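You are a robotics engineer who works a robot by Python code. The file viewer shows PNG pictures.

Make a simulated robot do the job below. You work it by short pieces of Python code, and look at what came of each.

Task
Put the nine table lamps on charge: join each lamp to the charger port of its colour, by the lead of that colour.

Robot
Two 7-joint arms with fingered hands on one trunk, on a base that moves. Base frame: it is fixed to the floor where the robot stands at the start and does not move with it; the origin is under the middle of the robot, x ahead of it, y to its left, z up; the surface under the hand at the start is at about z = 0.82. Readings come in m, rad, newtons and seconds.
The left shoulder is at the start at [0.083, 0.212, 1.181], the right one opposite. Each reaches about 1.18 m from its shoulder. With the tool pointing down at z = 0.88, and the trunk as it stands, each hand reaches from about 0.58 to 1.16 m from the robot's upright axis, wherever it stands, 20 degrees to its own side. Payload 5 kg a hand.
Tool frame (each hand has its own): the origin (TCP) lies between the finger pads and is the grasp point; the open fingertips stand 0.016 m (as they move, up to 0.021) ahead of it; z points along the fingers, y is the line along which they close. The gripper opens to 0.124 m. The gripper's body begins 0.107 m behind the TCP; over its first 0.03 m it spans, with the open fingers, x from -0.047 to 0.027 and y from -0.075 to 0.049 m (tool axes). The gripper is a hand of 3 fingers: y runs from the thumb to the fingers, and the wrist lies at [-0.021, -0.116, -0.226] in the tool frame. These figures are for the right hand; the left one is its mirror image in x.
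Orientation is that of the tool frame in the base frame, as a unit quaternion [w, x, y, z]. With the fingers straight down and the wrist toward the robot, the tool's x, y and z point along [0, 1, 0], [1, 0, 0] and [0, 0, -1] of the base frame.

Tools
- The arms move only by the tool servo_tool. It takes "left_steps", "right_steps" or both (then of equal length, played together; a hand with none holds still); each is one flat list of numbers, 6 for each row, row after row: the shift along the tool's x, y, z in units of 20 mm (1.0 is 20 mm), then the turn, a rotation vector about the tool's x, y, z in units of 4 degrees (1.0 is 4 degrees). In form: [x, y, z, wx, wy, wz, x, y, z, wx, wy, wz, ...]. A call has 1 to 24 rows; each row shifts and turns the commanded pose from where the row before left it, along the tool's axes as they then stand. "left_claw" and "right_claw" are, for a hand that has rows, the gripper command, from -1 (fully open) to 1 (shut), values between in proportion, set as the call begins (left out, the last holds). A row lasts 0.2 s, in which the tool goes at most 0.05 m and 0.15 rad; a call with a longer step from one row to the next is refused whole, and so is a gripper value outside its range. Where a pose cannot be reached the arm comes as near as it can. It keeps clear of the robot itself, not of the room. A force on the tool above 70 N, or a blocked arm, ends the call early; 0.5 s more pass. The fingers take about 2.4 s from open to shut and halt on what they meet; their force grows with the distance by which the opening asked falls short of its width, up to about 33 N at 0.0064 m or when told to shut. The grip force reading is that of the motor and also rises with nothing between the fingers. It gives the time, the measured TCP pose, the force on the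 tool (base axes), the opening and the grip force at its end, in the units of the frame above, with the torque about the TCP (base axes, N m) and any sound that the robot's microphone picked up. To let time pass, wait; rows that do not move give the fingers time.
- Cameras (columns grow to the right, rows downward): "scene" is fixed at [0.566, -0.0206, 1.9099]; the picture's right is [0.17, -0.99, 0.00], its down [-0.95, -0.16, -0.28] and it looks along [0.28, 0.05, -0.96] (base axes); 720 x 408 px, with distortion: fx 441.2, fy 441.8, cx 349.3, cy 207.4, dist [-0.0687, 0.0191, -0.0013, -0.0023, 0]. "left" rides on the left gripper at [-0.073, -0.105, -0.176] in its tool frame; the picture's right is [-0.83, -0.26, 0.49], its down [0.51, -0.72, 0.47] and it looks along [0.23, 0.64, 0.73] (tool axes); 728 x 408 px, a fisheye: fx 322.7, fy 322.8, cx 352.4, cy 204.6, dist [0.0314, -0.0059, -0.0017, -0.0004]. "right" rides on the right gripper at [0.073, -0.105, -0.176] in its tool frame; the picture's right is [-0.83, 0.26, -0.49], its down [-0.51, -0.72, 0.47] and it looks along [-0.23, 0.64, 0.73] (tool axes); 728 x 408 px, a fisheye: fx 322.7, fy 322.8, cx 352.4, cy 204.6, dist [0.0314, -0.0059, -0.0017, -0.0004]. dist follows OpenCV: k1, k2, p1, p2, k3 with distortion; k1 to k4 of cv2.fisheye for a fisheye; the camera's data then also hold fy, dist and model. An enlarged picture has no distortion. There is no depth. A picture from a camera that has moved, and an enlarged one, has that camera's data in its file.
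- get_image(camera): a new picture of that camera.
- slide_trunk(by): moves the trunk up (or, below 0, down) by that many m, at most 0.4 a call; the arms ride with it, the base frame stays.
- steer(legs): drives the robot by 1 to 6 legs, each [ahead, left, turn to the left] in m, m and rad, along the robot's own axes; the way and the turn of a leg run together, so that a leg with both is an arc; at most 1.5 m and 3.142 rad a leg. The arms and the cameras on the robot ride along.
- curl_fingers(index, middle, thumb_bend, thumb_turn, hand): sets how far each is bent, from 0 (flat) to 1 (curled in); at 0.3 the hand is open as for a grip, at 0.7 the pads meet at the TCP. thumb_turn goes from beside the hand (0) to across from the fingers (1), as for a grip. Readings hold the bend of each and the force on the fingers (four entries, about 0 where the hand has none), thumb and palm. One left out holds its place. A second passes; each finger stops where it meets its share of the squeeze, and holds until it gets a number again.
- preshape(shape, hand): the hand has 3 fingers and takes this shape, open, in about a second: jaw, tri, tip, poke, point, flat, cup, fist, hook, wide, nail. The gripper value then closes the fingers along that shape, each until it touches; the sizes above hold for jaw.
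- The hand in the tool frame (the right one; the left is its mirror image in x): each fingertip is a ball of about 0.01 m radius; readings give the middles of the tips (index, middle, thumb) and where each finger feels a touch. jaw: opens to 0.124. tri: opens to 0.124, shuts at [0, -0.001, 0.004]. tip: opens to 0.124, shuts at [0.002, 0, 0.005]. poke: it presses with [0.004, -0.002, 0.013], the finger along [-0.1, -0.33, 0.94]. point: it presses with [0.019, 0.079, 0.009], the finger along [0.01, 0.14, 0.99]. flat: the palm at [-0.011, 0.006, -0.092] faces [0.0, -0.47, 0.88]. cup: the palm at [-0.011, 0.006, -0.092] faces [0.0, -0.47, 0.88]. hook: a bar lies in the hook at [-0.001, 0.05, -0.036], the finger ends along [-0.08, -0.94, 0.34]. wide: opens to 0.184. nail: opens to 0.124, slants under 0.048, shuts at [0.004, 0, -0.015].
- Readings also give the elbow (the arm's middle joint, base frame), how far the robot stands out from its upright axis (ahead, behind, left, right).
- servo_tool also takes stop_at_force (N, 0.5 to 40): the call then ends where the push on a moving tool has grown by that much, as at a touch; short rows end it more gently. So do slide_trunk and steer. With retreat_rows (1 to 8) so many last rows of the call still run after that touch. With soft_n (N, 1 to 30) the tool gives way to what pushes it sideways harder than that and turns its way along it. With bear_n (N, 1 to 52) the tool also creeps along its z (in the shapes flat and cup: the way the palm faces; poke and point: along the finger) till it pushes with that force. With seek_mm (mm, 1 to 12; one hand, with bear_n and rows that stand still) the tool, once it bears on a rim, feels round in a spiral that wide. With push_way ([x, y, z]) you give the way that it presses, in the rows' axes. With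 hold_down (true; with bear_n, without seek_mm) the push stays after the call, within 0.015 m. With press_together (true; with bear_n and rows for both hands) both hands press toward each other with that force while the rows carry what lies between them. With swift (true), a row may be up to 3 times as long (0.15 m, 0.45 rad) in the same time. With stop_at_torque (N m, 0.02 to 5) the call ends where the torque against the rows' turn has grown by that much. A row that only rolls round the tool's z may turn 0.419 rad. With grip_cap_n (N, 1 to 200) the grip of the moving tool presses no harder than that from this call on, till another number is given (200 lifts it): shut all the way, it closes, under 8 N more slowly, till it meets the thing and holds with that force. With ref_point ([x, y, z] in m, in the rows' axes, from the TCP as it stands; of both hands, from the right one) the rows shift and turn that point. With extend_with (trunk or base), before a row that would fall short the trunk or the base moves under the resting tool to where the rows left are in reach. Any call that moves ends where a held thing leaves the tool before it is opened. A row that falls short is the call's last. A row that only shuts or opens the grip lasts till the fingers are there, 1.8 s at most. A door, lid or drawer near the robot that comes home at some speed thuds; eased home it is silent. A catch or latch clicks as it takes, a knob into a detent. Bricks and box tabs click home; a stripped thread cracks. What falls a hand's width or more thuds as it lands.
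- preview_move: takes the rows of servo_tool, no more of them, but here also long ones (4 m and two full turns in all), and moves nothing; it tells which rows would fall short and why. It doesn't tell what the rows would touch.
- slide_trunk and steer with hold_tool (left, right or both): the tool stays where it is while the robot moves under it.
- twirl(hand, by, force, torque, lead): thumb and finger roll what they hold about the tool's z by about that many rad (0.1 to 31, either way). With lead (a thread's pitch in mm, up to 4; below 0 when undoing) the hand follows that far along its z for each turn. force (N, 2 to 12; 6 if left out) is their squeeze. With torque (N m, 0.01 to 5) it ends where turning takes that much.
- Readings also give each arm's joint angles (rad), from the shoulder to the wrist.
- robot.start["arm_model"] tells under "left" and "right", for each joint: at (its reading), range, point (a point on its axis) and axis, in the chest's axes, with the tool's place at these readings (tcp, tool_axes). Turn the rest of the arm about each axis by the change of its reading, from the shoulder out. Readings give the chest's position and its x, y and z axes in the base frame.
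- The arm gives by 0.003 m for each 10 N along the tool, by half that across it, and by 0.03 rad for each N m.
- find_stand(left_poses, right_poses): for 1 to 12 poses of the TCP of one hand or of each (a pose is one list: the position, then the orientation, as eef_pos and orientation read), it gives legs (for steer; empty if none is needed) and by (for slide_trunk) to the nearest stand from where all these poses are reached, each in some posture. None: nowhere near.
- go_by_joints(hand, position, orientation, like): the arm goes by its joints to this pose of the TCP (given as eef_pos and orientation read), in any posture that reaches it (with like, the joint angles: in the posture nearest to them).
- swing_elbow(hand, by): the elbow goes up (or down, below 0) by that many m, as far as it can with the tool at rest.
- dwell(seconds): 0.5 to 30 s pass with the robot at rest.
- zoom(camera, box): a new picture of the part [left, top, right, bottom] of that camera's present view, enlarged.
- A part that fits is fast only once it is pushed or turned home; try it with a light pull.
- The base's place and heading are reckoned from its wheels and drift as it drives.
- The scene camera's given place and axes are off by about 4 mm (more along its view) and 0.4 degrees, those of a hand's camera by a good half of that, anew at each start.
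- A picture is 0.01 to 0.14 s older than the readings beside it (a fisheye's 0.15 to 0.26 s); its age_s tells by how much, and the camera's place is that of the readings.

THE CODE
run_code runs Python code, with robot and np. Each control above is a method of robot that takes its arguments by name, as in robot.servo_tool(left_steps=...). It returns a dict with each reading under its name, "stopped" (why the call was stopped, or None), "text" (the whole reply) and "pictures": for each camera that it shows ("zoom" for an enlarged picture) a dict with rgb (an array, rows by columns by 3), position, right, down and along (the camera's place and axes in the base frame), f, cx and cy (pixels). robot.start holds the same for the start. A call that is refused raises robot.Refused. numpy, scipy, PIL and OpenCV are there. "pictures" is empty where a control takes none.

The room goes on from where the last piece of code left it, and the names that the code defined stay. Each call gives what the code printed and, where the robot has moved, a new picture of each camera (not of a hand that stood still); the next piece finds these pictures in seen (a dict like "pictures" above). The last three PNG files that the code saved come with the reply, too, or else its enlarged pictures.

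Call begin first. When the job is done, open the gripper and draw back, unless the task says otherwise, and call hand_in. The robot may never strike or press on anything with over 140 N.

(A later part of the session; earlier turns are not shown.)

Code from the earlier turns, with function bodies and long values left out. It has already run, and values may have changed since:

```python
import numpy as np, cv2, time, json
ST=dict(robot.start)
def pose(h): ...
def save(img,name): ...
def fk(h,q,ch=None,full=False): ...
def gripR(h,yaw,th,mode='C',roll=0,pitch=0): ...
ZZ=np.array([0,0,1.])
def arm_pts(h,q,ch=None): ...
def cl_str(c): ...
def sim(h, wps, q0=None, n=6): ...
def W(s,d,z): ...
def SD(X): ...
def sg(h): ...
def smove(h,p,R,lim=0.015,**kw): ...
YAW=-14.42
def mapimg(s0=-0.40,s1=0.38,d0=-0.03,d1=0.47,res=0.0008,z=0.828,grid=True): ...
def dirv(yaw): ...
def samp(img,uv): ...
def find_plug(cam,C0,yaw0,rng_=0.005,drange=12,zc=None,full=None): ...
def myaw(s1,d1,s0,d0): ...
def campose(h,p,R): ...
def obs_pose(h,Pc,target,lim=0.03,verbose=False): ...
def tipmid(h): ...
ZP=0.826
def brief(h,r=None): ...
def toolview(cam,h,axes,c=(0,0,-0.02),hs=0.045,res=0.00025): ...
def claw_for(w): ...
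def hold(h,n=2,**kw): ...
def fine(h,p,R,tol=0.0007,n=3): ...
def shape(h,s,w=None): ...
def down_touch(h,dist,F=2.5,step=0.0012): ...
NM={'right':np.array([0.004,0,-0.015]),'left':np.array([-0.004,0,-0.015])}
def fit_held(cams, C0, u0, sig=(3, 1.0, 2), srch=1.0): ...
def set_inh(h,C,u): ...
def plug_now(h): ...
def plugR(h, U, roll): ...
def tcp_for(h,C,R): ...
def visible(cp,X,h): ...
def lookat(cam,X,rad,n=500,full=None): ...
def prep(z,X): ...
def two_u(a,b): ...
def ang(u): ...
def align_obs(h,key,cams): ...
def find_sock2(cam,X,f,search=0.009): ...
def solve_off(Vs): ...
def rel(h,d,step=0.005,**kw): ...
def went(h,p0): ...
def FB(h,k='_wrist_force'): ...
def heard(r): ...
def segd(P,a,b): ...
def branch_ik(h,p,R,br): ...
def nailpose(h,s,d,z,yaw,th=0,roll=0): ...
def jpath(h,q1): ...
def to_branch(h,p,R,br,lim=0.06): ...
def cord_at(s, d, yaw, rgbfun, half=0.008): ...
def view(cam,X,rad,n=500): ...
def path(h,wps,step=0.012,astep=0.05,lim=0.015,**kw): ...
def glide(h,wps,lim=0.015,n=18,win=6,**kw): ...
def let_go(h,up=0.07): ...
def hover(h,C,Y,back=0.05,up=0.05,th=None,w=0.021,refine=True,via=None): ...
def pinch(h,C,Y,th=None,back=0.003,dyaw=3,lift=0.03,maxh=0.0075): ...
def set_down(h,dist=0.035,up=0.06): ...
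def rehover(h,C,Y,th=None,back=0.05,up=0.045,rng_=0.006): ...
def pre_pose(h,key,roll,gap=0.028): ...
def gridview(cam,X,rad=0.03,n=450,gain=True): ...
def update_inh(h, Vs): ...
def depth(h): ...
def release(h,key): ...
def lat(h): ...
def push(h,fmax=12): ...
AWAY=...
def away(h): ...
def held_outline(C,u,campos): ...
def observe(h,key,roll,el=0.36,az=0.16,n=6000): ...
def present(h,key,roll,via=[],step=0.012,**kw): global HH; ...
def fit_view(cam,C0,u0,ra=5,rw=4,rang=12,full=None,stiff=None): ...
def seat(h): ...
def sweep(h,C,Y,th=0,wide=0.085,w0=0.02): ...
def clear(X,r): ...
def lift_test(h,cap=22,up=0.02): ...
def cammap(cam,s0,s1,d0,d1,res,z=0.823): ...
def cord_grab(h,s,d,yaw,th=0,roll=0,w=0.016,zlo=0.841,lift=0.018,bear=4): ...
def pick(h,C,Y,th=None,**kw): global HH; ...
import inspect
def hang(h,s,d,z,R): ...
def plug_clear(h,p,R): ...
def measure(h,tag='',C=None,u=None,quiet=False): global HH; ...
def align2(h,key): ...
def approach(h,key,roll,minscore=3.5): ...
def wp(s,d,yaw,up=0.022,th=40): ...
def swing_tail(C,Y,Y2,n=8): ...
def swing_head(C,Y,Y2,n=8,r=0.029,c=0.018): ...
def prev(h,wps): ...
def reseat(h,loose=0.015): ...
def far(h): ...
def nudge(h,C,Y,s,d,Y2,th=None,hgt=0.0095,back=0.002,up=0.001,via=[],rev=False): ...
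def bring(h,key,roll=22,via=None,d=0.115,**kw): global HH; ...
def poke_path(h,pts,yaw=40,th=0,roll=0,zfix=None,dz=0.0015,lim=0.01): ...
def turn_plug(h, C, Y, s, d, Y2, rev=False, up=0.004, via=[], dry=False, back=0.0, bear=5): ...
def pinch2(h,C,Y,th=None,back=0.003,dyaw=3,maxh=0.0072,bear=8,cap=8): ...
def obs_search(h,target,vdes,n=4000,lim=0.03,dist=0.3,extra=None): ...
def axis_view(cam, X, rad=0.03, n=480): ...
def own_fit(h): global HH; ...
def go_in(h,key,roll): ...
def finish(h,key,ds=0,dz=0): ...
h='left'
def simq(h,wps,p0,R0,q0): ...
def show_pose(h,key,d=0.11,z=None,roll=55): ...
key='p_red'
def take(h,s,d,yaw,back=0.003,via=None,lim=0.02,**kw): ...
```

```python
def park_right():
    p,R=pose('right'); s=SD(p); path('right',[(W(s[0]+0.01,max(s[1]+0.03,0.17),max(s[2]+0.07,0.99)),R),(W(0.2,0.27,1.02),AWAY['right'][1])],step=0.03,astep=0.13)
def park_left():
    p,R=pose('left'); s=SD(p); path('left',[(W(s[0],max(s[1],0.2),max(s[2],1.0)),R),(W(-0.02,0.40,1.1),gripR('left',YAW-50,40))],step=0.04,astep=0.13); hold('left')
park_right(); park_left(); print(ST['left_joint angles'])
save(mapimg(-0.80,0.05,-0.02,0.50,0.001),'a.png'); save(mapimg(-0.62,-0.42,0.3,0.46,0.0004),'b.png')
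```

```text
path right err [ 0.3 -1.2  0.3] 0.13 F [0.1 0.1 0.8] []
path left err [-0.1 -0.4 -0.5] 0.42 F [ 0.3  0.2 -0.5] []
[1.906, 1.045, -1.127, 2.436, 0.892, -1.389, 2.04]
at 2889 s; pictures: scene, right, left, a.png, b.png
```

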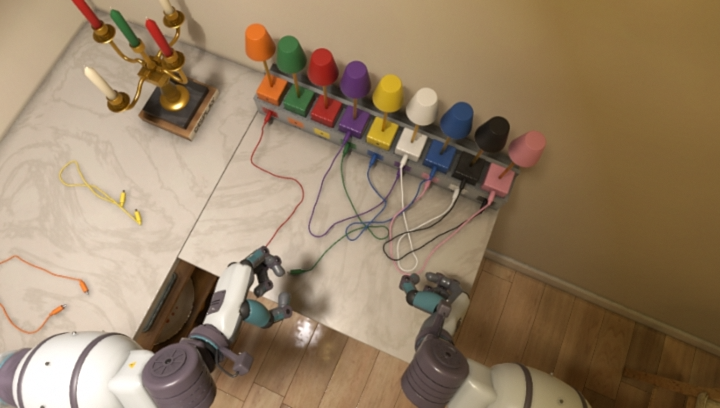

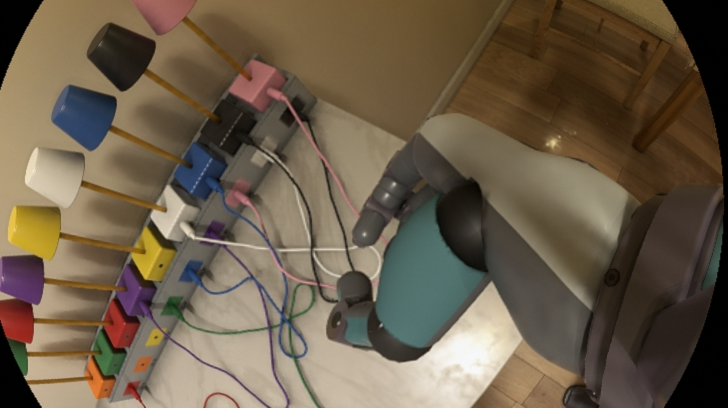

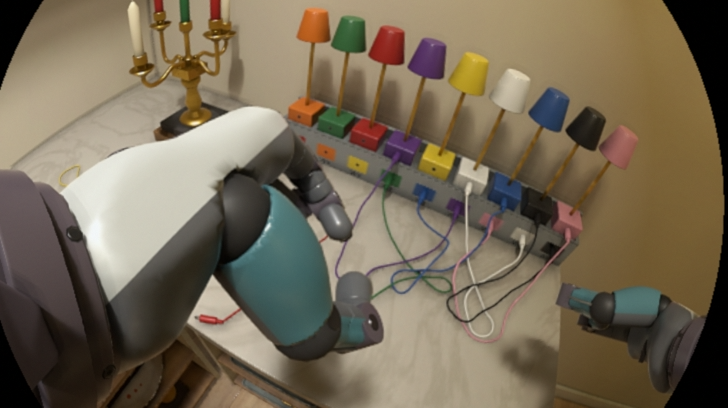

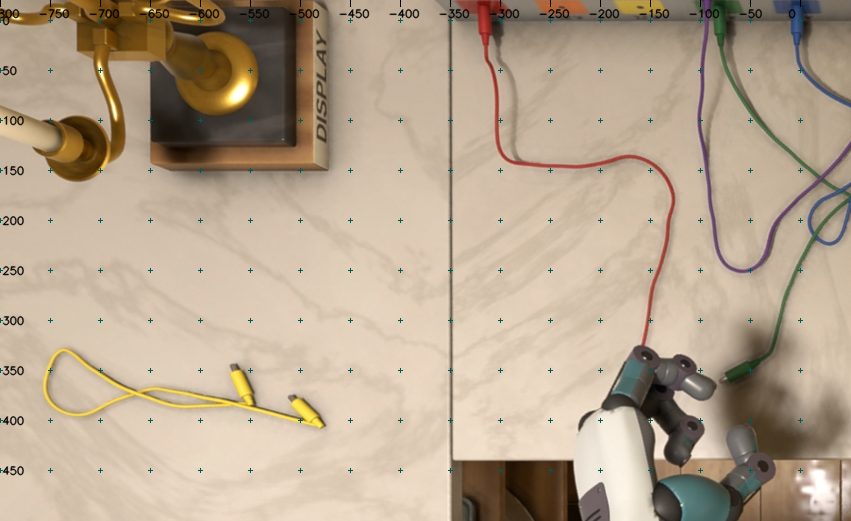

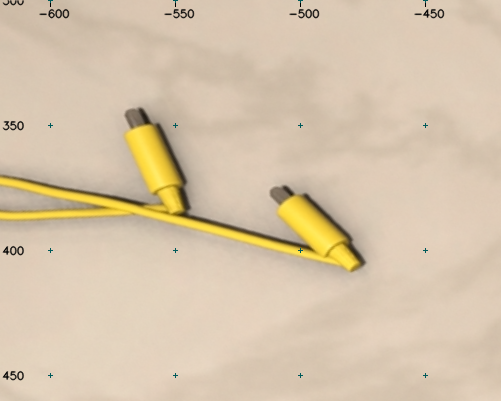

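```python
h='left'; C,Y,im=find_plug('scene',W(-0.559,0.364,ZP),YAW+24,0.005,12)
R=gripR(h,Y+3,40); R2=gripR(h,YAW-50,40)
simq(h,[(W(-0.4,0.42,1.05),gripR(h,YAW-20,40)),(C+ZZ*0.13-dirv(Y)*0.05-R@NM[h],R),(C+ZZ*0.05-dirv(Y)*0.05-R@NM[h],R),(C+ZZ*0.01-R@NM[h],R),(W(-0.495,0.315,0.836)-R2@NM[h],R2)],*pose(h),ST['left_joint angles'])
```

```text
plug scene [-559.9  363.7  826. ] yaw 11.9 score 8.22
lamp 391 tip 379 wall 260 cand 205 tab 239 jm 84 -e -0 [ 1.67  1.55 -1.07  2.15  0.84 -1.07  1.99]
lamp 404 tip 414 wall 268 cand 153 tab 135 jm 345 -e -0 [ 1.54  1.25 -1.06  1.85  0.49 -1.66  2.58]
lamp 394 tip 419 wall 337 cand 153 tab 55 jm 377 -e -0 [ 1.35  1.2  -0.97  1.8   0.38 -1.6   2.63]
lamp 356 tip 388 wall 331 cand 107 tab 15 jm 426 -e -0 [ 1.25  1.05 -0.83  1.62  0.27 -1.54  2.52]
lamp 340 tip 320 wall 321 cand 54 tab 15 jm 612 -e -0 [ 1.32  1.22 -0.95  1.41  1.56 -0.5   0.68]
at 2889 s; pictures: 3496_zoom.png
```

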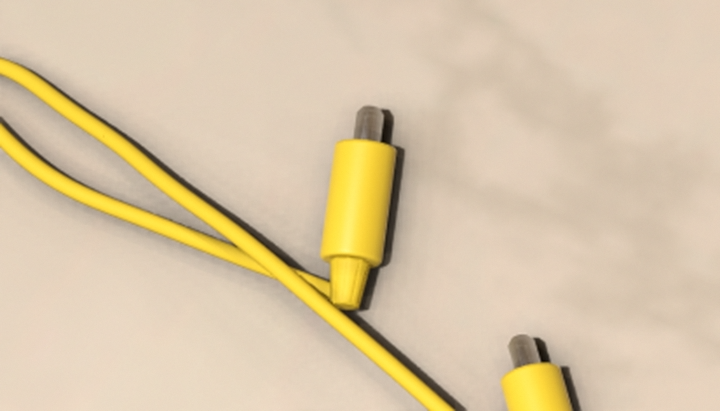

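```python
C,Y,im=find_plug('scene',W(-0.494,0.390,ZP),YAW+47,0.005,12)
R=gripR(h,Y-5,40); R2=gripR(h,YAW-55,40); v0=(W(-0.35,0.42,1.05),gripR(h,YAW-20,40))
simq(h,[v0,(C+ZZ*0.13-dirv(Y)*0.05-R@NM[h],R),(C+ZZ*0.05-dirv(Y)*0.05-R@NM[h],R),(C+ZZ*0.01-R@NM[h],R),(W(-0.42,0.335,0.836)-R2@NM[h],R2)],*pose(h),ST['left_joint angles'])
path(h,[v0,(C+ZZ*0.12-dirv(Y)*0.045-R@NM[h],R)],step=0.035,astep=0.12); smove(h,C+ZZ*0.045-dirv(Y)*0.045-R@NM[h],R,lim=0.005,quiet=True); hold(h)
C,Y,im2=find_plug(h,C,Y,0.007,9); save(np.hstack([im,im2]),'a.png'); print(ST['left_joint angles'])
```

```text
plug scene [-495.9  390.7  826. ] yaw 32.7 score 7.88
lamp 392 tip 380 wall 264 cand 231 tab 239 jm 81 -e -0 [ 1.7   1.5  -1.09  2.23  0.8  -1.17  2.08]
lamp 380 tip 406 wall 272 cand 186 tab 135 jm 0 -e -0 [ 1.61  1.14 -1.14  1.93  0.51 -2.01  2.82]
lamp 370 tip 407 wall 362 cand 186 tab 55 jm 30 -e -0 [ 1.35  1.08 -0.97  1.89  0.37 -1.96  2.81]
lamp 342 tip 385 wall 403 cand 141 tab 15 jm 91 -e -0 [ 1.19  0.94 -0.74  1.72  0.18 -1.87  2.65]
lamp 321 tip 312 wall 365 cand 93 tab 15 jm 297 -e -0 [ 1.16  1.24 -0.8   1.59  1.43 -0.52  0.78]
path left err [ 0.2  1.3 -3.7] 0.48 F [-0.3  0.7  0.2] []
plug left [-492.7  390.8  826. ] yaw 33.8 score 7.63
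[1.607, 1.127, -1.292, 1.881, 0.503, -1.897, 2.93]
at 2895 s; pictures: scene, left, a.png
```

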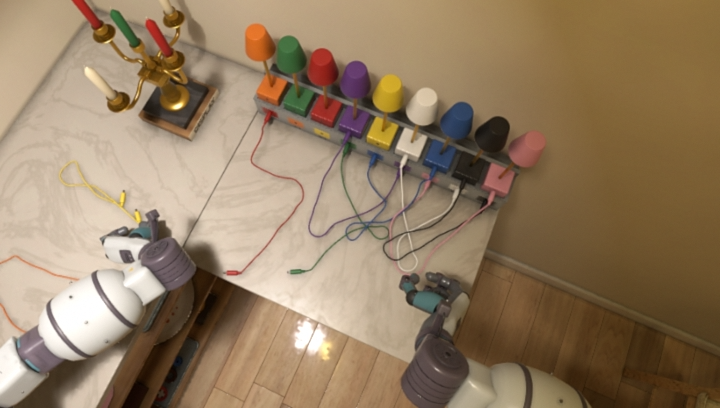

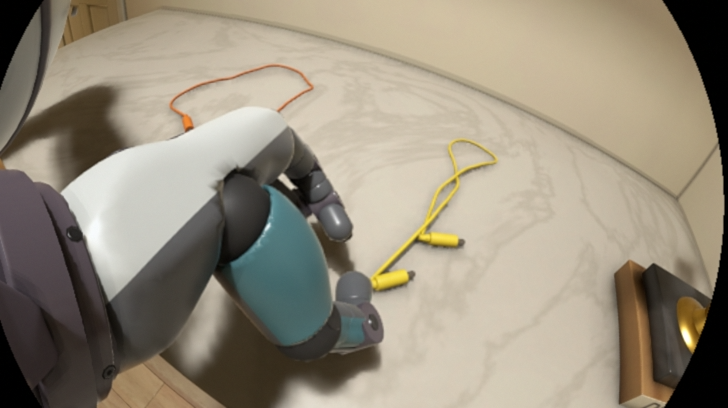

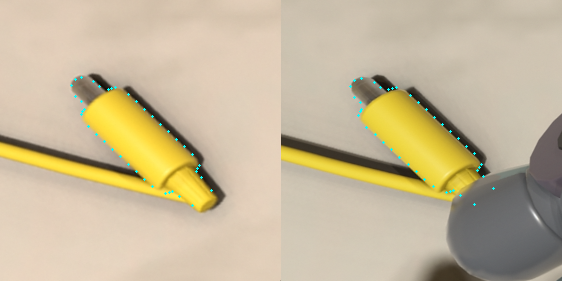

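```python
C2,Y2=nudge(h,C,Y-8,-0.42,0.39,YAW-62,back=-0.002,up=0.002)
C,Y,im=rehover(h,C2,Y2+5,rng_=0.008); save(np.hstack([im,cv2.resize(gridview(h,C,0.1,400),(im.shape[0],)*2)]),'a.png'); print(ST['left_joint angles'])
```

```text
plan lamp 338 tip 364 wall 338 cand 139 tab 14 jm 105 -e -0 oth 420
nudge: nails off by [-1.3 -0.9  8.1] None
  held 0.0029 [[-0.0002, 0.0021, -0.0068], None, [-0.0005, -0.009, -0.008]]
path left err [ 0.8  0.2 -0.2] 0.46 F [ 0.5 -0.1  0.1] []
  still [[0.0004, 0.0024, -0.0056], None, [-0.0003, -0.0094, -0.0071]]
plug left [-418.2  390.3  826. ] yaw -73.0 score 8.21
[1.709, 1.492, -1.478, 1.67, 1.929, -0.393, 0.431]
at 2917 s; pictures: scene, left, a.png
```

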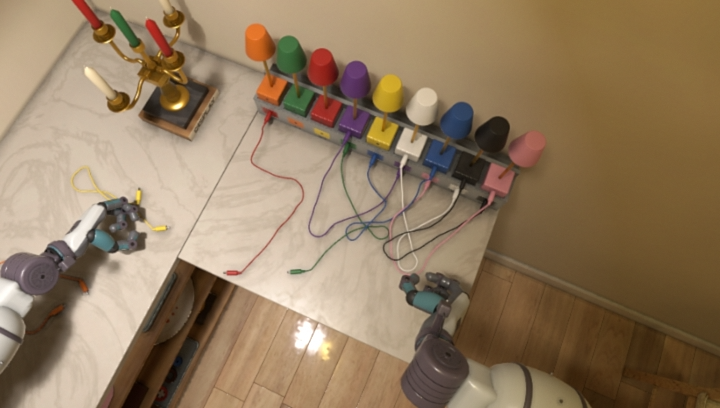

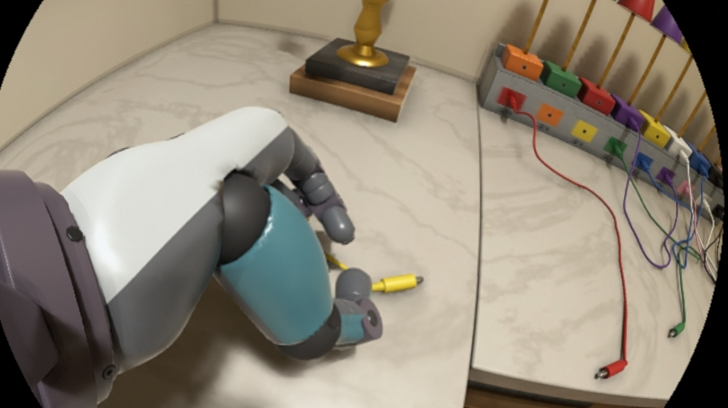

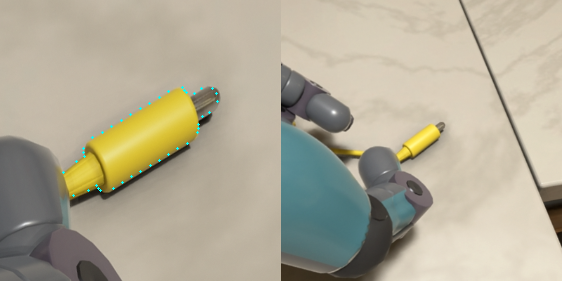

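```python
C,Y,im=rehover(h,C,Y,back=0.042,up=0.04,rng_=0.003)
pick(h,C,Y,back=0.003); own_fit(h); print(ST['left_joint angles'])
```

```text
plug left [-419.   390.5  826. ] yaw -72.6 score 7.73
STOPPED stopped in row 11 (left hand): the force on the tool changed by as much as was asked; the commanded pose now lies on the row's line, as far along as the tool got
nails off (along, across, up) [-0.2 -0.7  5.1] [None, None, [0.0033, -0.0245, -0.0057]]
pressed [-1.  -0.4  5.5] [None, None, [0.0033, -0.024, -0.0068]] [ 0.1 -1.6  8.4]
l t 2928.5 SD [-416.5  390.1  816.3] F [-2.5, -0.3, 6.9] open 0.0053 grip 8.3 ff [7.5, 0.0, 0.0, 0.0, 14.2, 0.1]
   tips [-0.0054, 0.011, -0.0138] [-0.0046, -0.0164, -0.0175] touch [[-0.0039, 0.0043, -0.0131], None, [-0.0007, -0.0144, -0.009]] stopped None
closed [-1.1 -1.3  4.4]
grip 8.5 [[-0.0046, 0.0037, -0.0124], None, [-0.0041, -0.0086, -0.0116]]
own view 6.06 [ 1.  -4.1  0.8] squeeze 8.4
[1.716, 1.442, -1.522, 1.723, 1.593, -0.33, 0.794]
at 2932 s; pictures: scene, left, p.png
```

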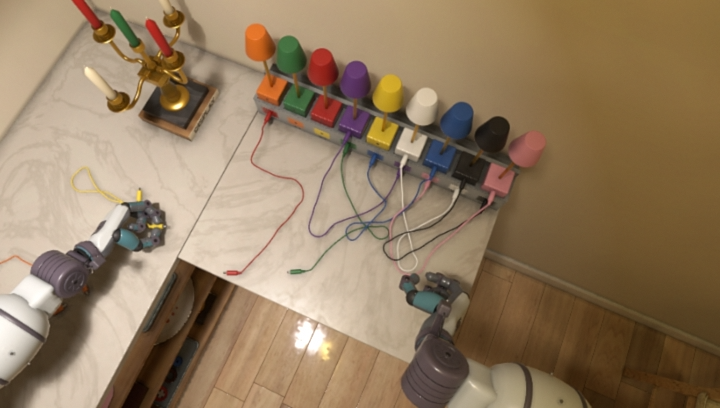

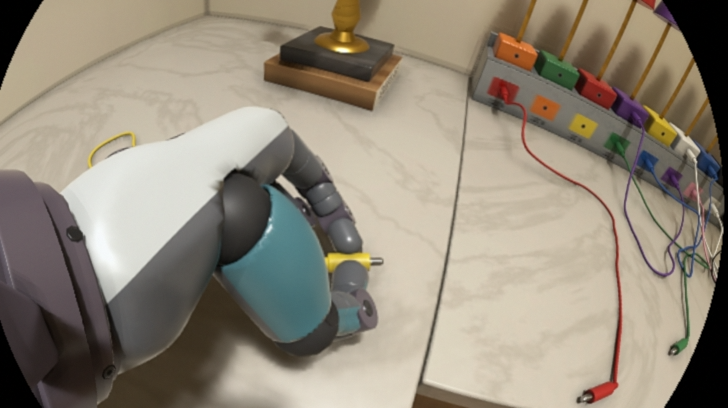

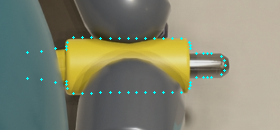

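```python
key='p_yellow'; p,R=pose(h)
via=[(p+ZZ*0.06,R),(W(-0.30,0.33,0.97),R),(W(-0.19,0.22,0.97),gripR(h,YAW-35,40))]
simq(h,via+[show_pose(h,key,0.115),pre_pose(h,key,24,0.045),pre_pose(h,key,24,-0.009)],p,R,ST['left_joint angles'])
bring(h,key,24,via=via)
```

```text
lamp 374 tip 367 wall 275 cand 142 tab 62 jm 750 -e -0 [ 1.72  1.47 -1.41  1.76  1.59 -0.45  0.82]
lamp 305 tip 304 wall 276 cand 144 tab 116 jm 593 -e -0 [ 1.76  1.35 -1.29  1.92  1.21 -0.66  1.29]
lamp 212 tip 199 wall 281 cand 188 tab 163 jm 556 -e -0 [ 1.75  0.99 -1.23  1.93  0.64 -1.13  1.99]
lamp 126 tip 99 wall 184 cand 189 tab 81 jm 428 -e -0 [ 1.68  0.64 -1.    1.44  1.13 -1.36  2.57]
lamp 70 tip 51 wall 136 cand 209 tab 28 jm 429 -e -0 [ 1.7   0.46 -1.16  1.31  0.61 -1.46  2.56]
lamp 16 tip -3 wall 82 cand 208 tab 28 jm 505 -e -0 [ 1.72  0.33 -1.09  1.08  0.56 -1.4   2.45]
lamp 16 tip -3 wall 82 cand 142 tab 28 jm 428 -e -0 oth 204 [ 1.72  0.33 -1.09  1.08  0.56 -1.4   2.45]
path left err [0.4 0.3 2.7] 0.29 F [-0.3  0.   0.1] []
[[-0.0045, 0.0024, -0.0124], None, [-0.0028, -0.0081, -0.0125]]
final pose lamp 16 tip -3 wall 82 cand 211 tab 31 jm 0.57 e 0.0000
obs cost 0.14 cam [0.1797 0.0938 1.0239] tcp [-0.0151  0.1287  0.9188] lamp 63 tip 104 wall 148 cand 396 tab 40 jm 311 -e -0 oth 97
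path right err [-0.1  1.8 -1.9] 0.23 F [-0.6 -0.7  0.5] []
 [6.0, 6.6] in hand [ -3.   -2.7 -10.6] [-0.805 -0.177  0.566] tilt 35.1 yaw +2.4 pitch +4.7
  side view offset [ 0.2 -2.1 -0.1]
 [6.3, 6.7] in hand [ -2.9  -3.1 -10.3] [-0.82  -0.151  0.552] tilt 33.9 yaw +4.2 pitch +4.1
  side view offset [ 0.2 -2.2 -0.1]
14 {'l_purple': 22} lamp 12 tip -4 wall 81 cand 206 tab 37 jm 403 -e -0 oth 38
24 {'l_purple': 27} lamp 12 tip -4 wall 81 cand 204 tab 30 jm 428 -e -0 oth 63
32 {} lamp 12 tip -4 wall 81 cand 201 tab 25 jm 445 -e -0 oth 82
at 2949 s; pictures: scene, right, left, b.png
```

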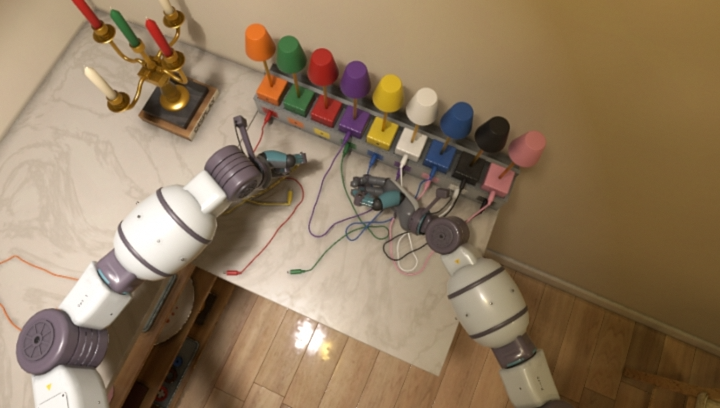

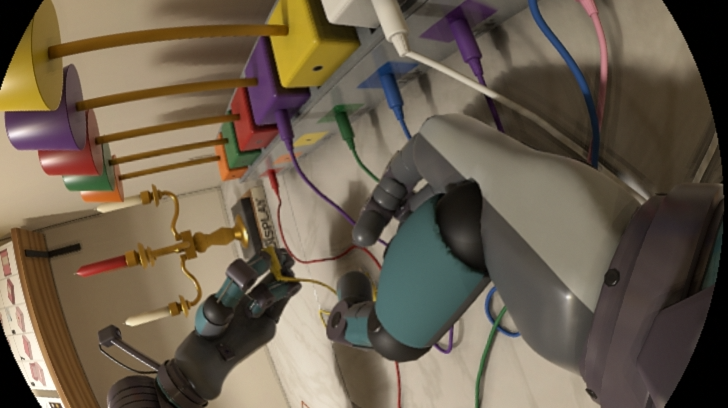

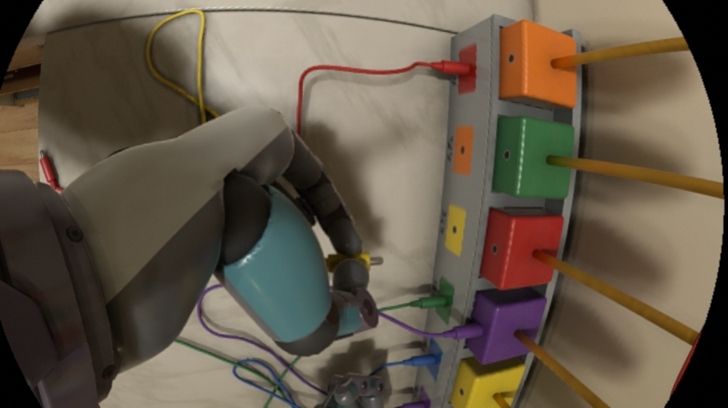

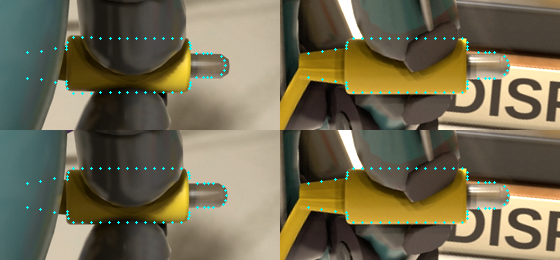

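```python
go_in(h,key,26); print(hold(h,2).get(h+'_touch'))
```

```text
path left err [-2.2 -0.3  1.2] 0.32 F [ 0.4 -0.4  0. ] []
lamp 12 tip -4 wall 81 cand 203 tab 29 jm 478 -e -0 oth 67 {'l_purple': 29}
  left score 5.68 x [ 2.  -1.4 -0.1] sock 0.84 [ 1.1 -0.   7.5] wn [ 1.   -0.09] e 1.5
  right score 6.53 x [ 1.5  1.5 -0. ] sock 0.96 [ 0.9  0.  -5.6] wn [ 0.47 -0.88] e 3.3
 off [ 1.2 -0.  -3. ] gaps [19.6 20.8] lsq [ 1.2 20.2 -3.2]
 left over [-0.3 -0.   0.2] gap 2.6
[[-0.0046, 0.0025, -0.012], None, [-0.0032, -0.0081, -0.013]]
at 2962 s; pictures: scene, left, b.png, c.png
```

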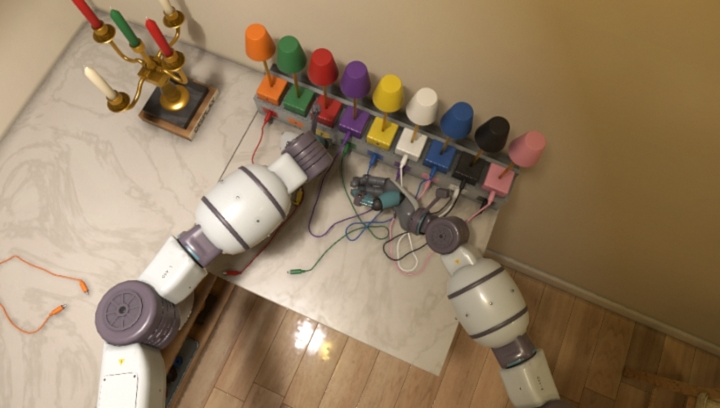

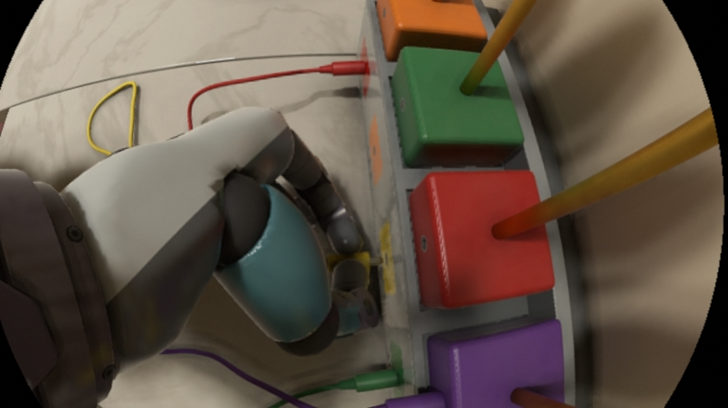

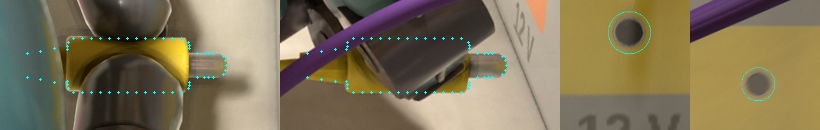

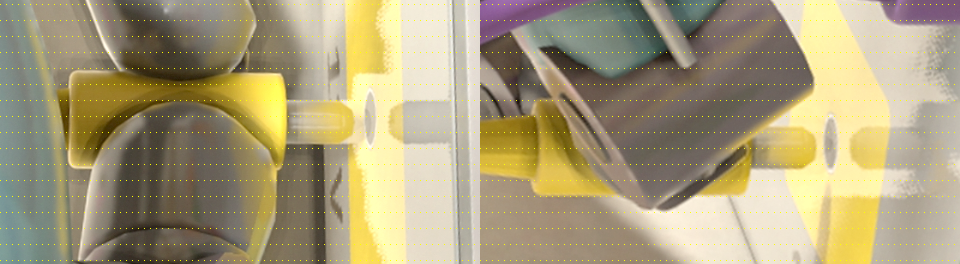

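```python
finish(h,key,ds=-0.5,dz=0.6)
```

```text
1.0:(-0,-1,-1) 2.8:(-0,-1,-0) 4.4:(-1,-2,0) 6.2:(-0,-5,0) 6.6:(1,-8,-0) 7.6:(2,-6,1) 9.1:(1,-6,-1) 10.8:(-0,-10,-1) ['heard: snap'] against aim [0.1 0.  1.5]
True
seated: +0.2 mm [ -1.2 -11.9   0.5]
released []
at 2986 s; pictures: scene, left, d.png
```

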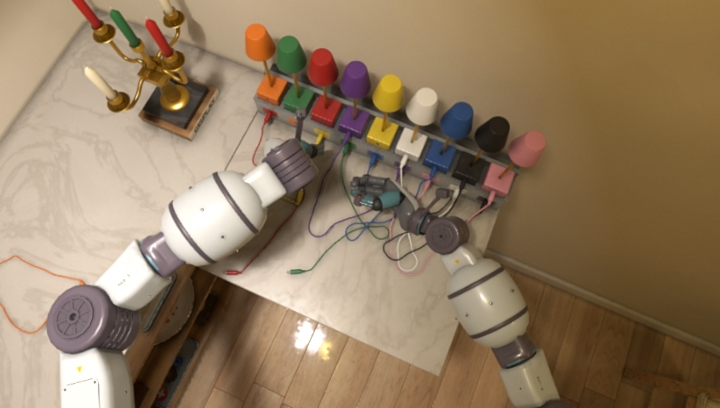

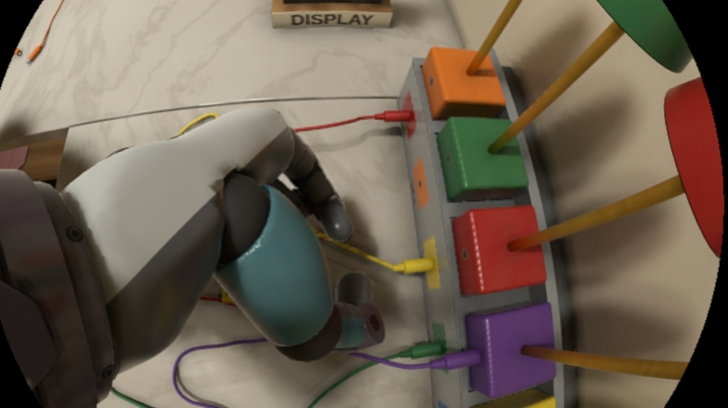

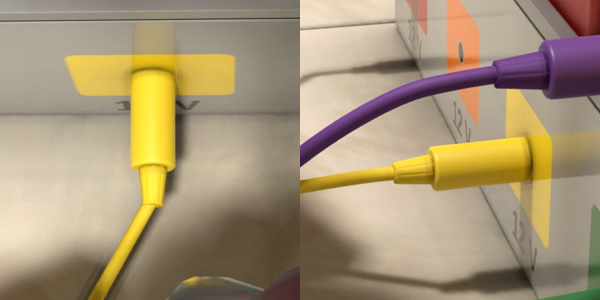

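```python
def park_left():
    p,R=pose('left'); s=SD(p); path('left',[(W(s[0],max(s[1],0.2),max(s[2],1.0)),R),(W(-0.45,0.50,1.08),gripR('left',YAW-50,40))],step=0.04,astep=0.13); hold('left')
park_right(); park_left(); print(ST['left_joint angles'])
save(mapimg(-0.42,0.15,-0.02,0.45,0.0007),'a.png')
```

```text
path right err [ 1.7 -2.1 -1.5] 0.37 F [-0.4  1.2 -0.8] []
path left err [-2.7 -1.  -0.1] 0.53 F [-0.4  1.   0.3] []
[1.939, 1.761, -1.292, 1.948, 1.71, -0.742, 0.853]
at 2993 s; pictures: scene, right, left, a.png
```

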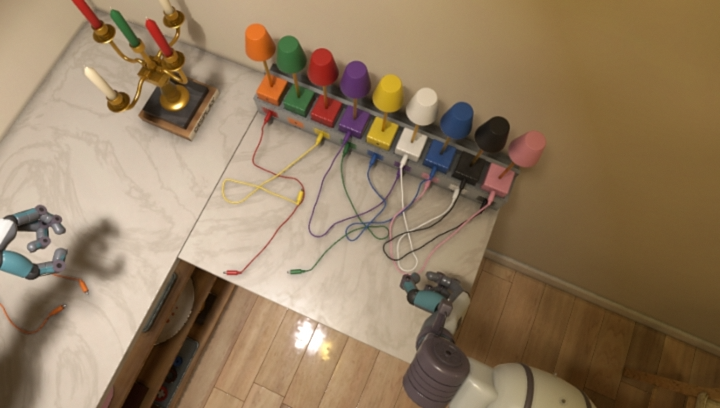

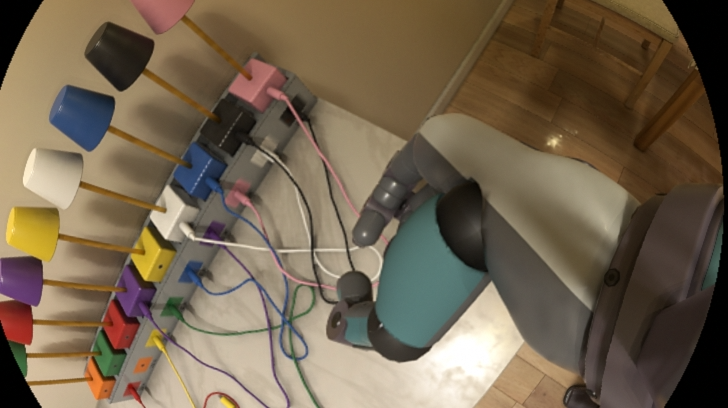

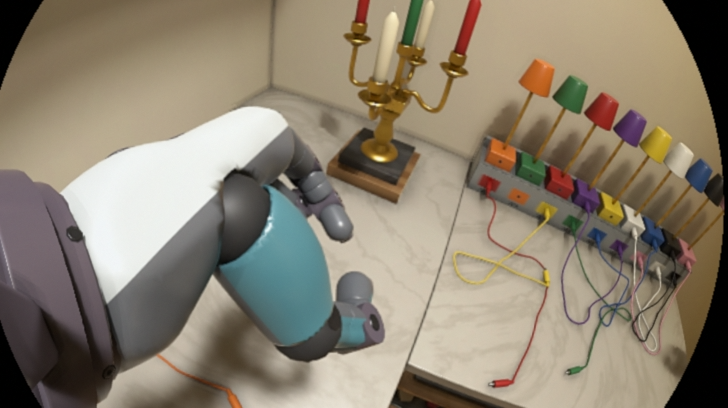

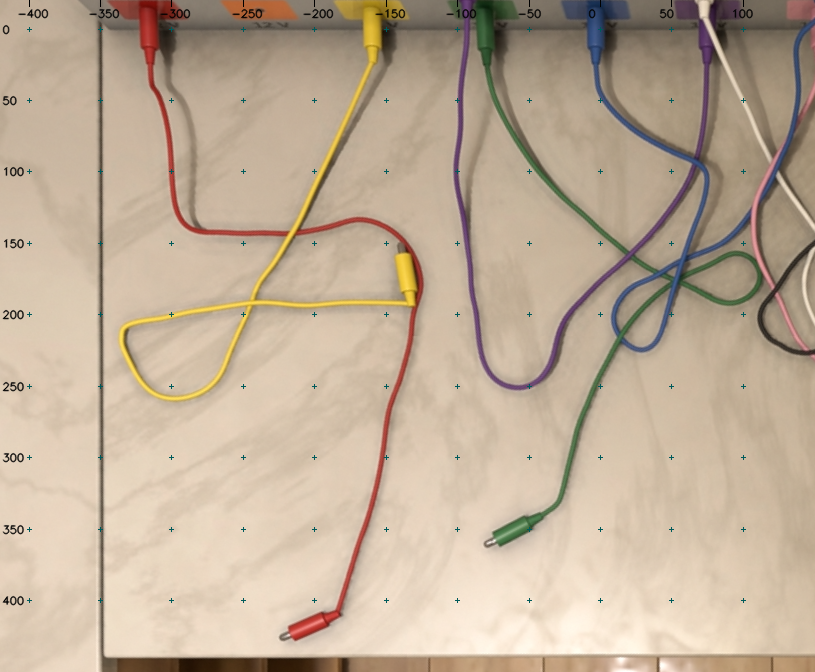

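```python
C,Y,im=find_plug('scene',W(-0.136,0.170,ZP),YAW+10,0.005,12)
R=gripR(h,Y+3,40); R2=gripR(h,YAW-77,40); v0=(W(-0.28,0.33,1.03),gripR(h,YAW-25,40))
simq(h,[v0,(C+ZZ*0.13-dirv(Y)*0.05-R@NM[h],R),(C+ZZ*0.05-dirv(Y)*0.05-R@NM[h],R),(C+ZZ*0.01-R@NM[h],R),(W(-0.195,0.265,0.836)-R2@NM[h],R2)],*pose(h),ST['left_joint angles'])
C,Y,im2=hover(h,C,Y,via=[v0]); save(np.hstack([im,im2,cv2.resize(gridview(h,C,0.06,400),(im.shape[0],)*2)]),'a.png')
```

```text
plug scene [-136.3  170.9  826. ] yaw -5.1 score 8.13
lamp 329 tip 311 wall 257 cand 201 tab 223 jm 369 -e -0 [ 1.77  1.26 -1.16  2.14  0.73 -1.24  2.07]
lamp 221 tip 199 wall 284 cand 226 tab 135 jm 28 -e -0 [ 1.84  0.59 -1.38  1.82  0.47 -1.98  2.74]
lamp 217 tip 199 wall 284 cand 297 tab 55 jm 54 -e -0 [ 1.65  0.57 -1.3   1.78  0.29 -1.93  2.7 ]
lamp 167 tip 149 wall 234 cand 268 tab 15 jm 118 -e -0 [ 1.51  0.46 -1.13  1.59  0.11 -1.84  2.56]
lamp 191 tip 166 wall 251 cand 208 tab 15 jm 341 -e -0 [ 1.58  1.05 -1.27  1.66  1.52 -0.53  0.67]
path left err [-3.3  0.2  3.8] 0.36 F [-0.2  0.7  0.6] []
at the plug: lamp 170 tip 150 wall 235 cand 266 tab 10 jm 186 -e -0 oth 109 [1.766, 0.609, -1.473, 1.798, 0.407, -1.845, 2.794]
plug left [-133.8  168.4  826. ] yaw -3.2 score 8.09
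at 2999 s; pictures: scene, left, a.png
```

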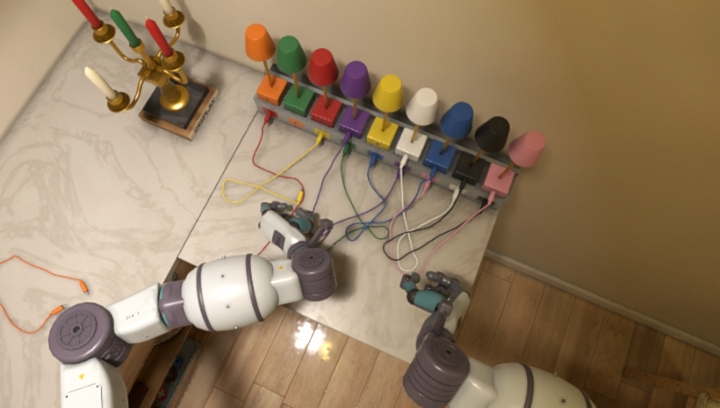

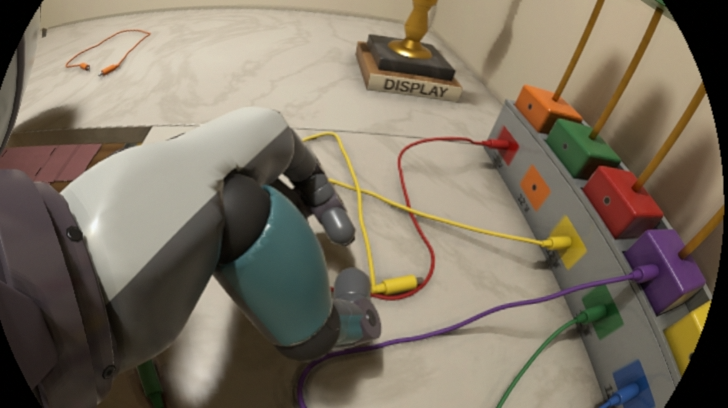

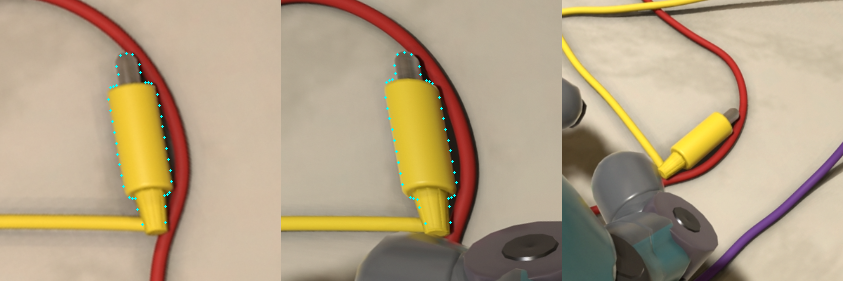

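```python
C2,Y2=nudge(h,C,Y,-0.195,0.265,YAW-75,up=0.008,via=[(-0.165,0.21,YAW-20)])
C,Y,im=rehover(h,C2,Y2,rng_=0.008); save(np.hstack([im,cv2.resize(gridview(h,C,0.1,400),(im.shape[0],)*2)]),'a.png'); print(ST['left_joint angles'])
```

```text
plan lamp 165 tip 148 wall 233 cand 212 tab 0 jm 137 -e -0 oth 94
Traceback (most recent call last):
  File "code250", line 1, in <module>
    C2,Y2=nudge(h,C,Y,-0.195,0.265,YAW-75,up=0.008,via=[(-0.165,0.21,YAW-20)])
          ~~~~~^^^^^^^^^^^^^^^^^^^^^^^^^^^^^^^^^^^^^^^^^^^^^^^^^^^^^^^^^^^^^^^
  File "code179", line 13, in nudge
    assert min(w['lamp'],w['cand'],w['wall'],w['tab'],w['oth'])>0.004 and w['-e']>-0.003
           ^^^^^^^^^^^^^^^^^^^^^^^^^^^^^^^^^^^^^^^^^^^^^^^^^^^^^^^^^^^^^^^^^^^^^^^^^^^^^
AssertionError
at 2999 s; pictures: none, as the robot has not moved
```

```python
R=gripR(h,Y+3,40); p0=C+ZZ*0.0095-R@NM[h]; R2=gripR(h,YAW-72,40); Rv=gripR(h,YAW-17,40)
for wps in ([(p0,R),(p0+ZZ*0.008,R),(W(-0.165,0.21,0.8435)-Rv@NM[h],Rv)],[(p0,R),(p0+ZZ*0.008,R),(W(-0.165,0.21,0.8435)-Rv@NM[h],Rv),(W(-0.195,0.265,0.8435)-R2@NM[h],R2)],[(p0,R),(p0+ZZ*0.008,R),(W(-0.195,0.265,0.8435)-R2@NM[h],R2)]):
    w,q=sim(h,wps); X,r=arm_pts(h,q); i=np.argmin(X[:,2]-r); print(cl_str(w),np.round(q,2),i,len(X),SD(X[i]),r[i],'elbow z',fk(h,q)[2][3][2] if len(fk(h,q))>2 else None)
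print(ST['left_elbow'] if 'left_elbow' in ST else [k for k in ST if 'elb' in k])
```

```text
lamp 163 tip 146 wall 231 cand 240 tab 1 jm 140 -e -0 oth 95 [ 1.31  0.7  -0.93  1.84  0.17 -1.41  2.14] 1 17 [-0.144   0.2096  0.8294] 0.011 elbow z None
lamp 163 tip 146 wall 231 cand 213 tab 1 jm 140 -e -0 oth 95 [ 1.48  1.05 -1.13  1.71  1.3  -0.57  0.89] 1 17 [-0.1826  0.282   0.8294] 0.011 elbow z None
lamp 163 tip 146 wall 231 cand 213 tab -3 jm 140 -e -0 oth 95 [ 1.46  1.04 -1.11  1.71  1.29 -0.59  0.88] 1 17 [-0.1826  0.282   0.8294] 0.011 elbow z None
[0.4712, 0.4543, 1.0446]
at 2999 s; pictures: none, as the robot has not moved
```

```python
_sim_src=inspect.getsource(sim); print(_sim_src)
MID=[0.5]; exec(_sim_src.replace('mid=0.5','mid=MID[0]'))
MID[0]=0.1
w,q=sim(h,[(p0,R),(p0+ZZ*0.008,R),(W(-0.165,0.21,0.8435)-Rv@NM[h],Rv),(W(-0.195,0.265,0.8435)-R2@NM[h],R2)]); print(cl_str(w),np.round(q,2))
C2,Y2=nudge(h,C,Y,-0.195,0.265,YAW-75,up=0.008,via=[(-0.165,0.21,YAW-20)]); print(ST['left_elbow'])
C,Y,im=rehover(h,C2,Y2,rng_=0.008); save(np.hstack([im,cv2.resize(gridview(h,C,0.1,400),(im.shape[0],)*2)]),'a.png'); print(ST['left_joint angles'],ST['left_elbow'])
```

```text
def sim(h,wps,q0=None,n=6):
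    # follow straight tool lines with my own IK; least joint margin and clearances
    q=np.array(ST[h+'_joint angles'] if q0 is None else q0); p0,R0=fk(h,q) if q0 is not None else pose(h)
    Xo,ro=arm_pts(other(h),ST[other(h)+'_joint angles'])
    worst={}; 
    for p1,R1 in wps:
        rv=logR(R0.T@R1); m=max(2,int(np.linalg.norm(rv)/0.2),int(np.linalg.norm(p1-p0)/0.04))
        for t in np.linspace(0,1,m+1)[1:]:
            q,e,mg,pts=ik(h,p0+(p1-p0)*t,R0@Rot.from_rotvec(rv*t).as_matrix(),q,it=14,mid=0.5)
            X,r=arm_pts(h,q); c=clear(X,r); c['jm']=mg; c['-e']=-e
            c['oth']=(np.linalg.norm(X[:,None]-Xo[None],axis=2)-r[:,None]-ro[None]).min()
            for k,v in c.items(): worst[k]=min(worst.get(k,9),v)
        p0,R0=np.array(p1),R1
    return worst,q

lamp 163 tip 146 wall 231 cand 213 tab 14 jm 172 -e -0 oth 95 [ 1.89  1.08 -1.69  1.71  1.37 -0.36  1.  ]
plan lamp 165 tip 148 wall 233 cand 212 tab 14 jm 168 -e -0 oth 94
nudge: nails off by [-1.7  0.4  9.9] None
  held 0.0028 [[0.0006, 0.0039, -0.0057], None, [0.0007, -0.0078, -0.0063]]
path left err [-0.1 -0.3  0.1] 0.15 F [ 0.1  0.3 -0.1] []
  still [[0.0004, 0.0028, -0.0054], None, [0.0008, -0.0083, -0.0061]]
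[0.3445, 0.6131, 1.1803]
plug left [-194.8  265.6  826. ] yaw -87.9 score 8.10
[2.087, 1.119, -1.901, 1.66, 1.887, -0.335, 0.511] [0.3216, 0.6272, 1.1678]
at 3021 s; pictures: scene, left, a.png
```

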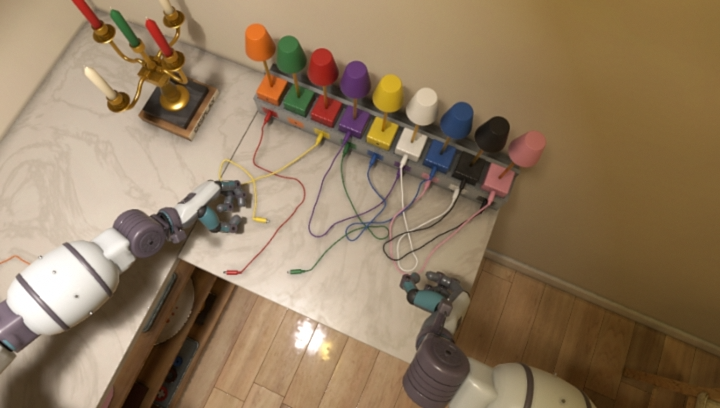

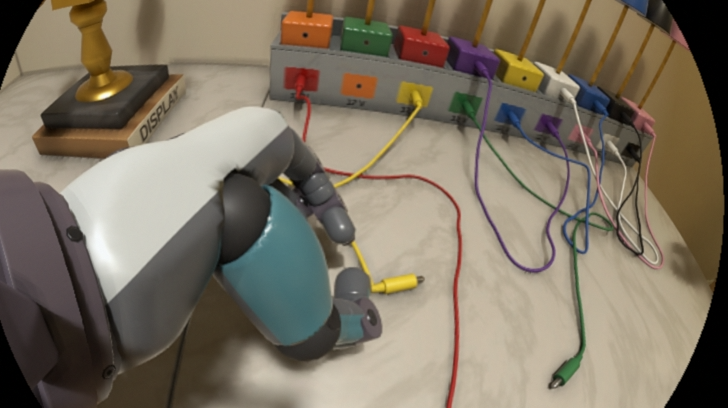

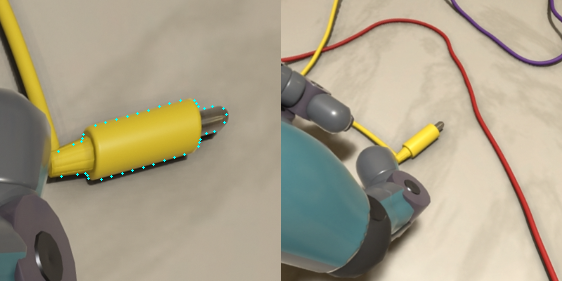

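```python
C,Y,im=rehover(h,C,Y,th=37,back=0.042,up=0.04,rng_=0.003)
pick(h,C,Y,th=37,back=0.003); own_fit(h); print(ST['left_joint angles'])
```

```text
plug left [-196.9  266.3  826. ] yaw -89.5 score 7.71
STOPPED stopped in row 12 (left hand): the force on the tool changed by as much as was asked; the commanded pose now lies on the row's line, as far along as the tool got
nails off (along, across, up) [0.4 0.3 5.6] [None, None, [0.0026, -0.022, -0.0049]]
pressed [-1.9  0.2  3.7] [[0.0022, 0.0242, -0.0068], None, [0.0027, -0.0216, -0.0063]] [ 1.  -0.4  7.9]
l t 3032.4 SD [-195.   265.6  814.5] F [-2.7, 1.5, 8.4] open 0.0053 grip 7.3 ff [7.1, 0.0, 0.1, 0.0, 12.8, 0.0]
   tips [-0.0059, 0.0097, -0.015] [-0.0045, -0.0164, -0.0176] touch [[-0.0042, 0.0047, -0.0121], None, [-0.0007, -0.0126, -0.0102]] stopped None
closed [-0.7 -0.1  2.9]
grip 8.2 [[-0.0042, 0.0027, -0.0109], None, [-0.004, -0.008, -0.0091]]
own view 6.18 [ 5.  -2.6 -0.1] squeeze 8.2
[2.208, 1.047, -2.063, 1.737, 1.354, -0.288, 1.129]
at 3036 s; pictures: scene, left, p.png
```

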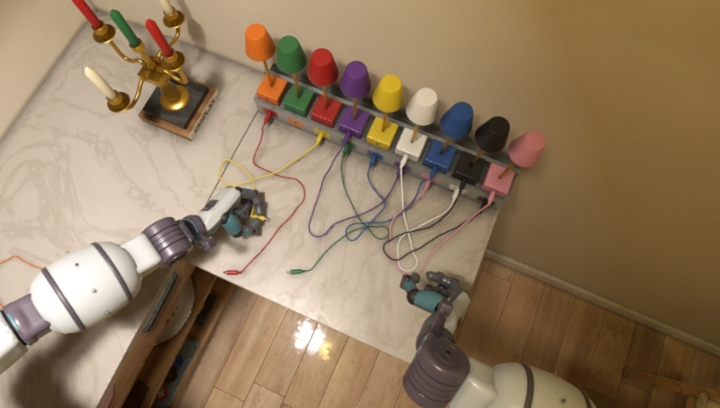

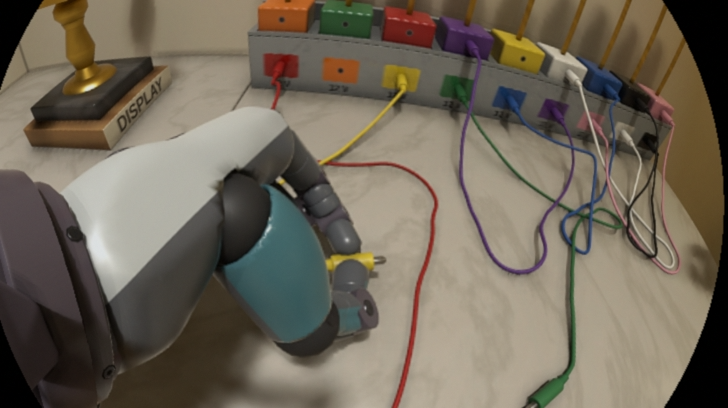

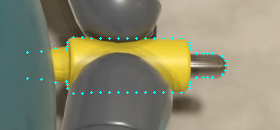

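```python
key='l_yellow'; p,R=pose(h)
via=[(p+ZZ*0.07,R),(W(-0.08,0.22,0.99),gripR(h,YAW-40,40))]
simq(h,via+[show_pose(h,key,0.115),pre_pose(h,key,19,0.045),pre_pose(h,key,19,-0.009)],p,R,ST['left_joint angles'])
away('right'); bring(h,key,19,via=via)
```

```text
lamp 219 tip 235 wall 281 cand 210 tab 70 jm 714 -e -0 [ 2.07  1.12 -1.72  1.78  1.41 -0.51  1.02]
lamp 205 tip 202 wall 280 cand 245 tab 131 jm 503 -e -0 [ 1.96  0.89 -1.44  2.01  0.66 -1.18  2.13]
lamp 133 tip 106 wall 189 cand 309 tab 100 jm 297 -e -0 [ 1.71  0.49 -1.03  1.53  1.08 -1.44  2.71]
lamp 70 tip 50 wall 135 cand 344 tab 92 jm 324 -e -0 [ 1.83  0.28 -1.26  1.33  0.65 -1.66  2.61]
lamp 20 tip -4 wall 81 cand 357 tab 92 jm 392 -e -0 [ 1.86  0.18 -1.25  1.1   0.63 -1.57  2.52]
path right err [-0.9 -0.8 -0.1] 0.44 F [ 0.4 -0.1  0.3] []
lamp 20 tip -4 wall 81 cand 210 tab 70 jm 217 -e -0 oth 338 [ 2.    0.2  -1.5   1.09  0.85 -1.47  2.62]
path left err [-1.3  0.2 -1.7] 0.3 F [-0.6 -0.7 -0.1] []
[[-0.0043, 0.0036, -0.0097], None, [-0.003, -0.0082, -0.0085]]
final pose lamp 19 tip -4 wall 81 cand 361 tab 95 jm 0.43 e 0.0000
obs cost 0.02 cam [0.3364 0.0977 1.0432] tcp [0.1491 0.0876 0.9206] lamp 64 tip 68 wall 149 cand 564 tab 45 jm 190 -e -0 oth 111
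path right err [-0.4  0.4 -0.6] 0.4 F [ 0.2 -0.7  0.2] []
 [5.9, 6.8] in hand [-6.1 -3.  -7.8] [-0.839 -0.068  0.541] tilt 32.8 yaw +2.6 pitch +0.0
  side view offset [ 0.2 -3.7  0. ]
 [6.0, 6.8] in hand [-6.1 -3.  -7.9] [-0.838 -0.066  0.541] tilt 32.8 yaw +2.6 pitch -0.0
  side view offset [ 0.2 -3.7  0. ]
9 {'l_purple': 23} lamp 16 tip -5 wall 80 cand 324 tab 99 jm 182 -e -0 oth 75
19 {'p_blue': 30, 'l_purple': 12} lamp 19 tip -5 wall 80 cand 324 tab 92 jm 194 -e -0 oth 92
27 {'p_blue': 27, 'l_purple': 5} lamp 20 tip -5 wall 80 cand 325 tab 86 jm 215 -e -0 oth 99
at 3052 s; pictures: scene, right, left, b.png
```

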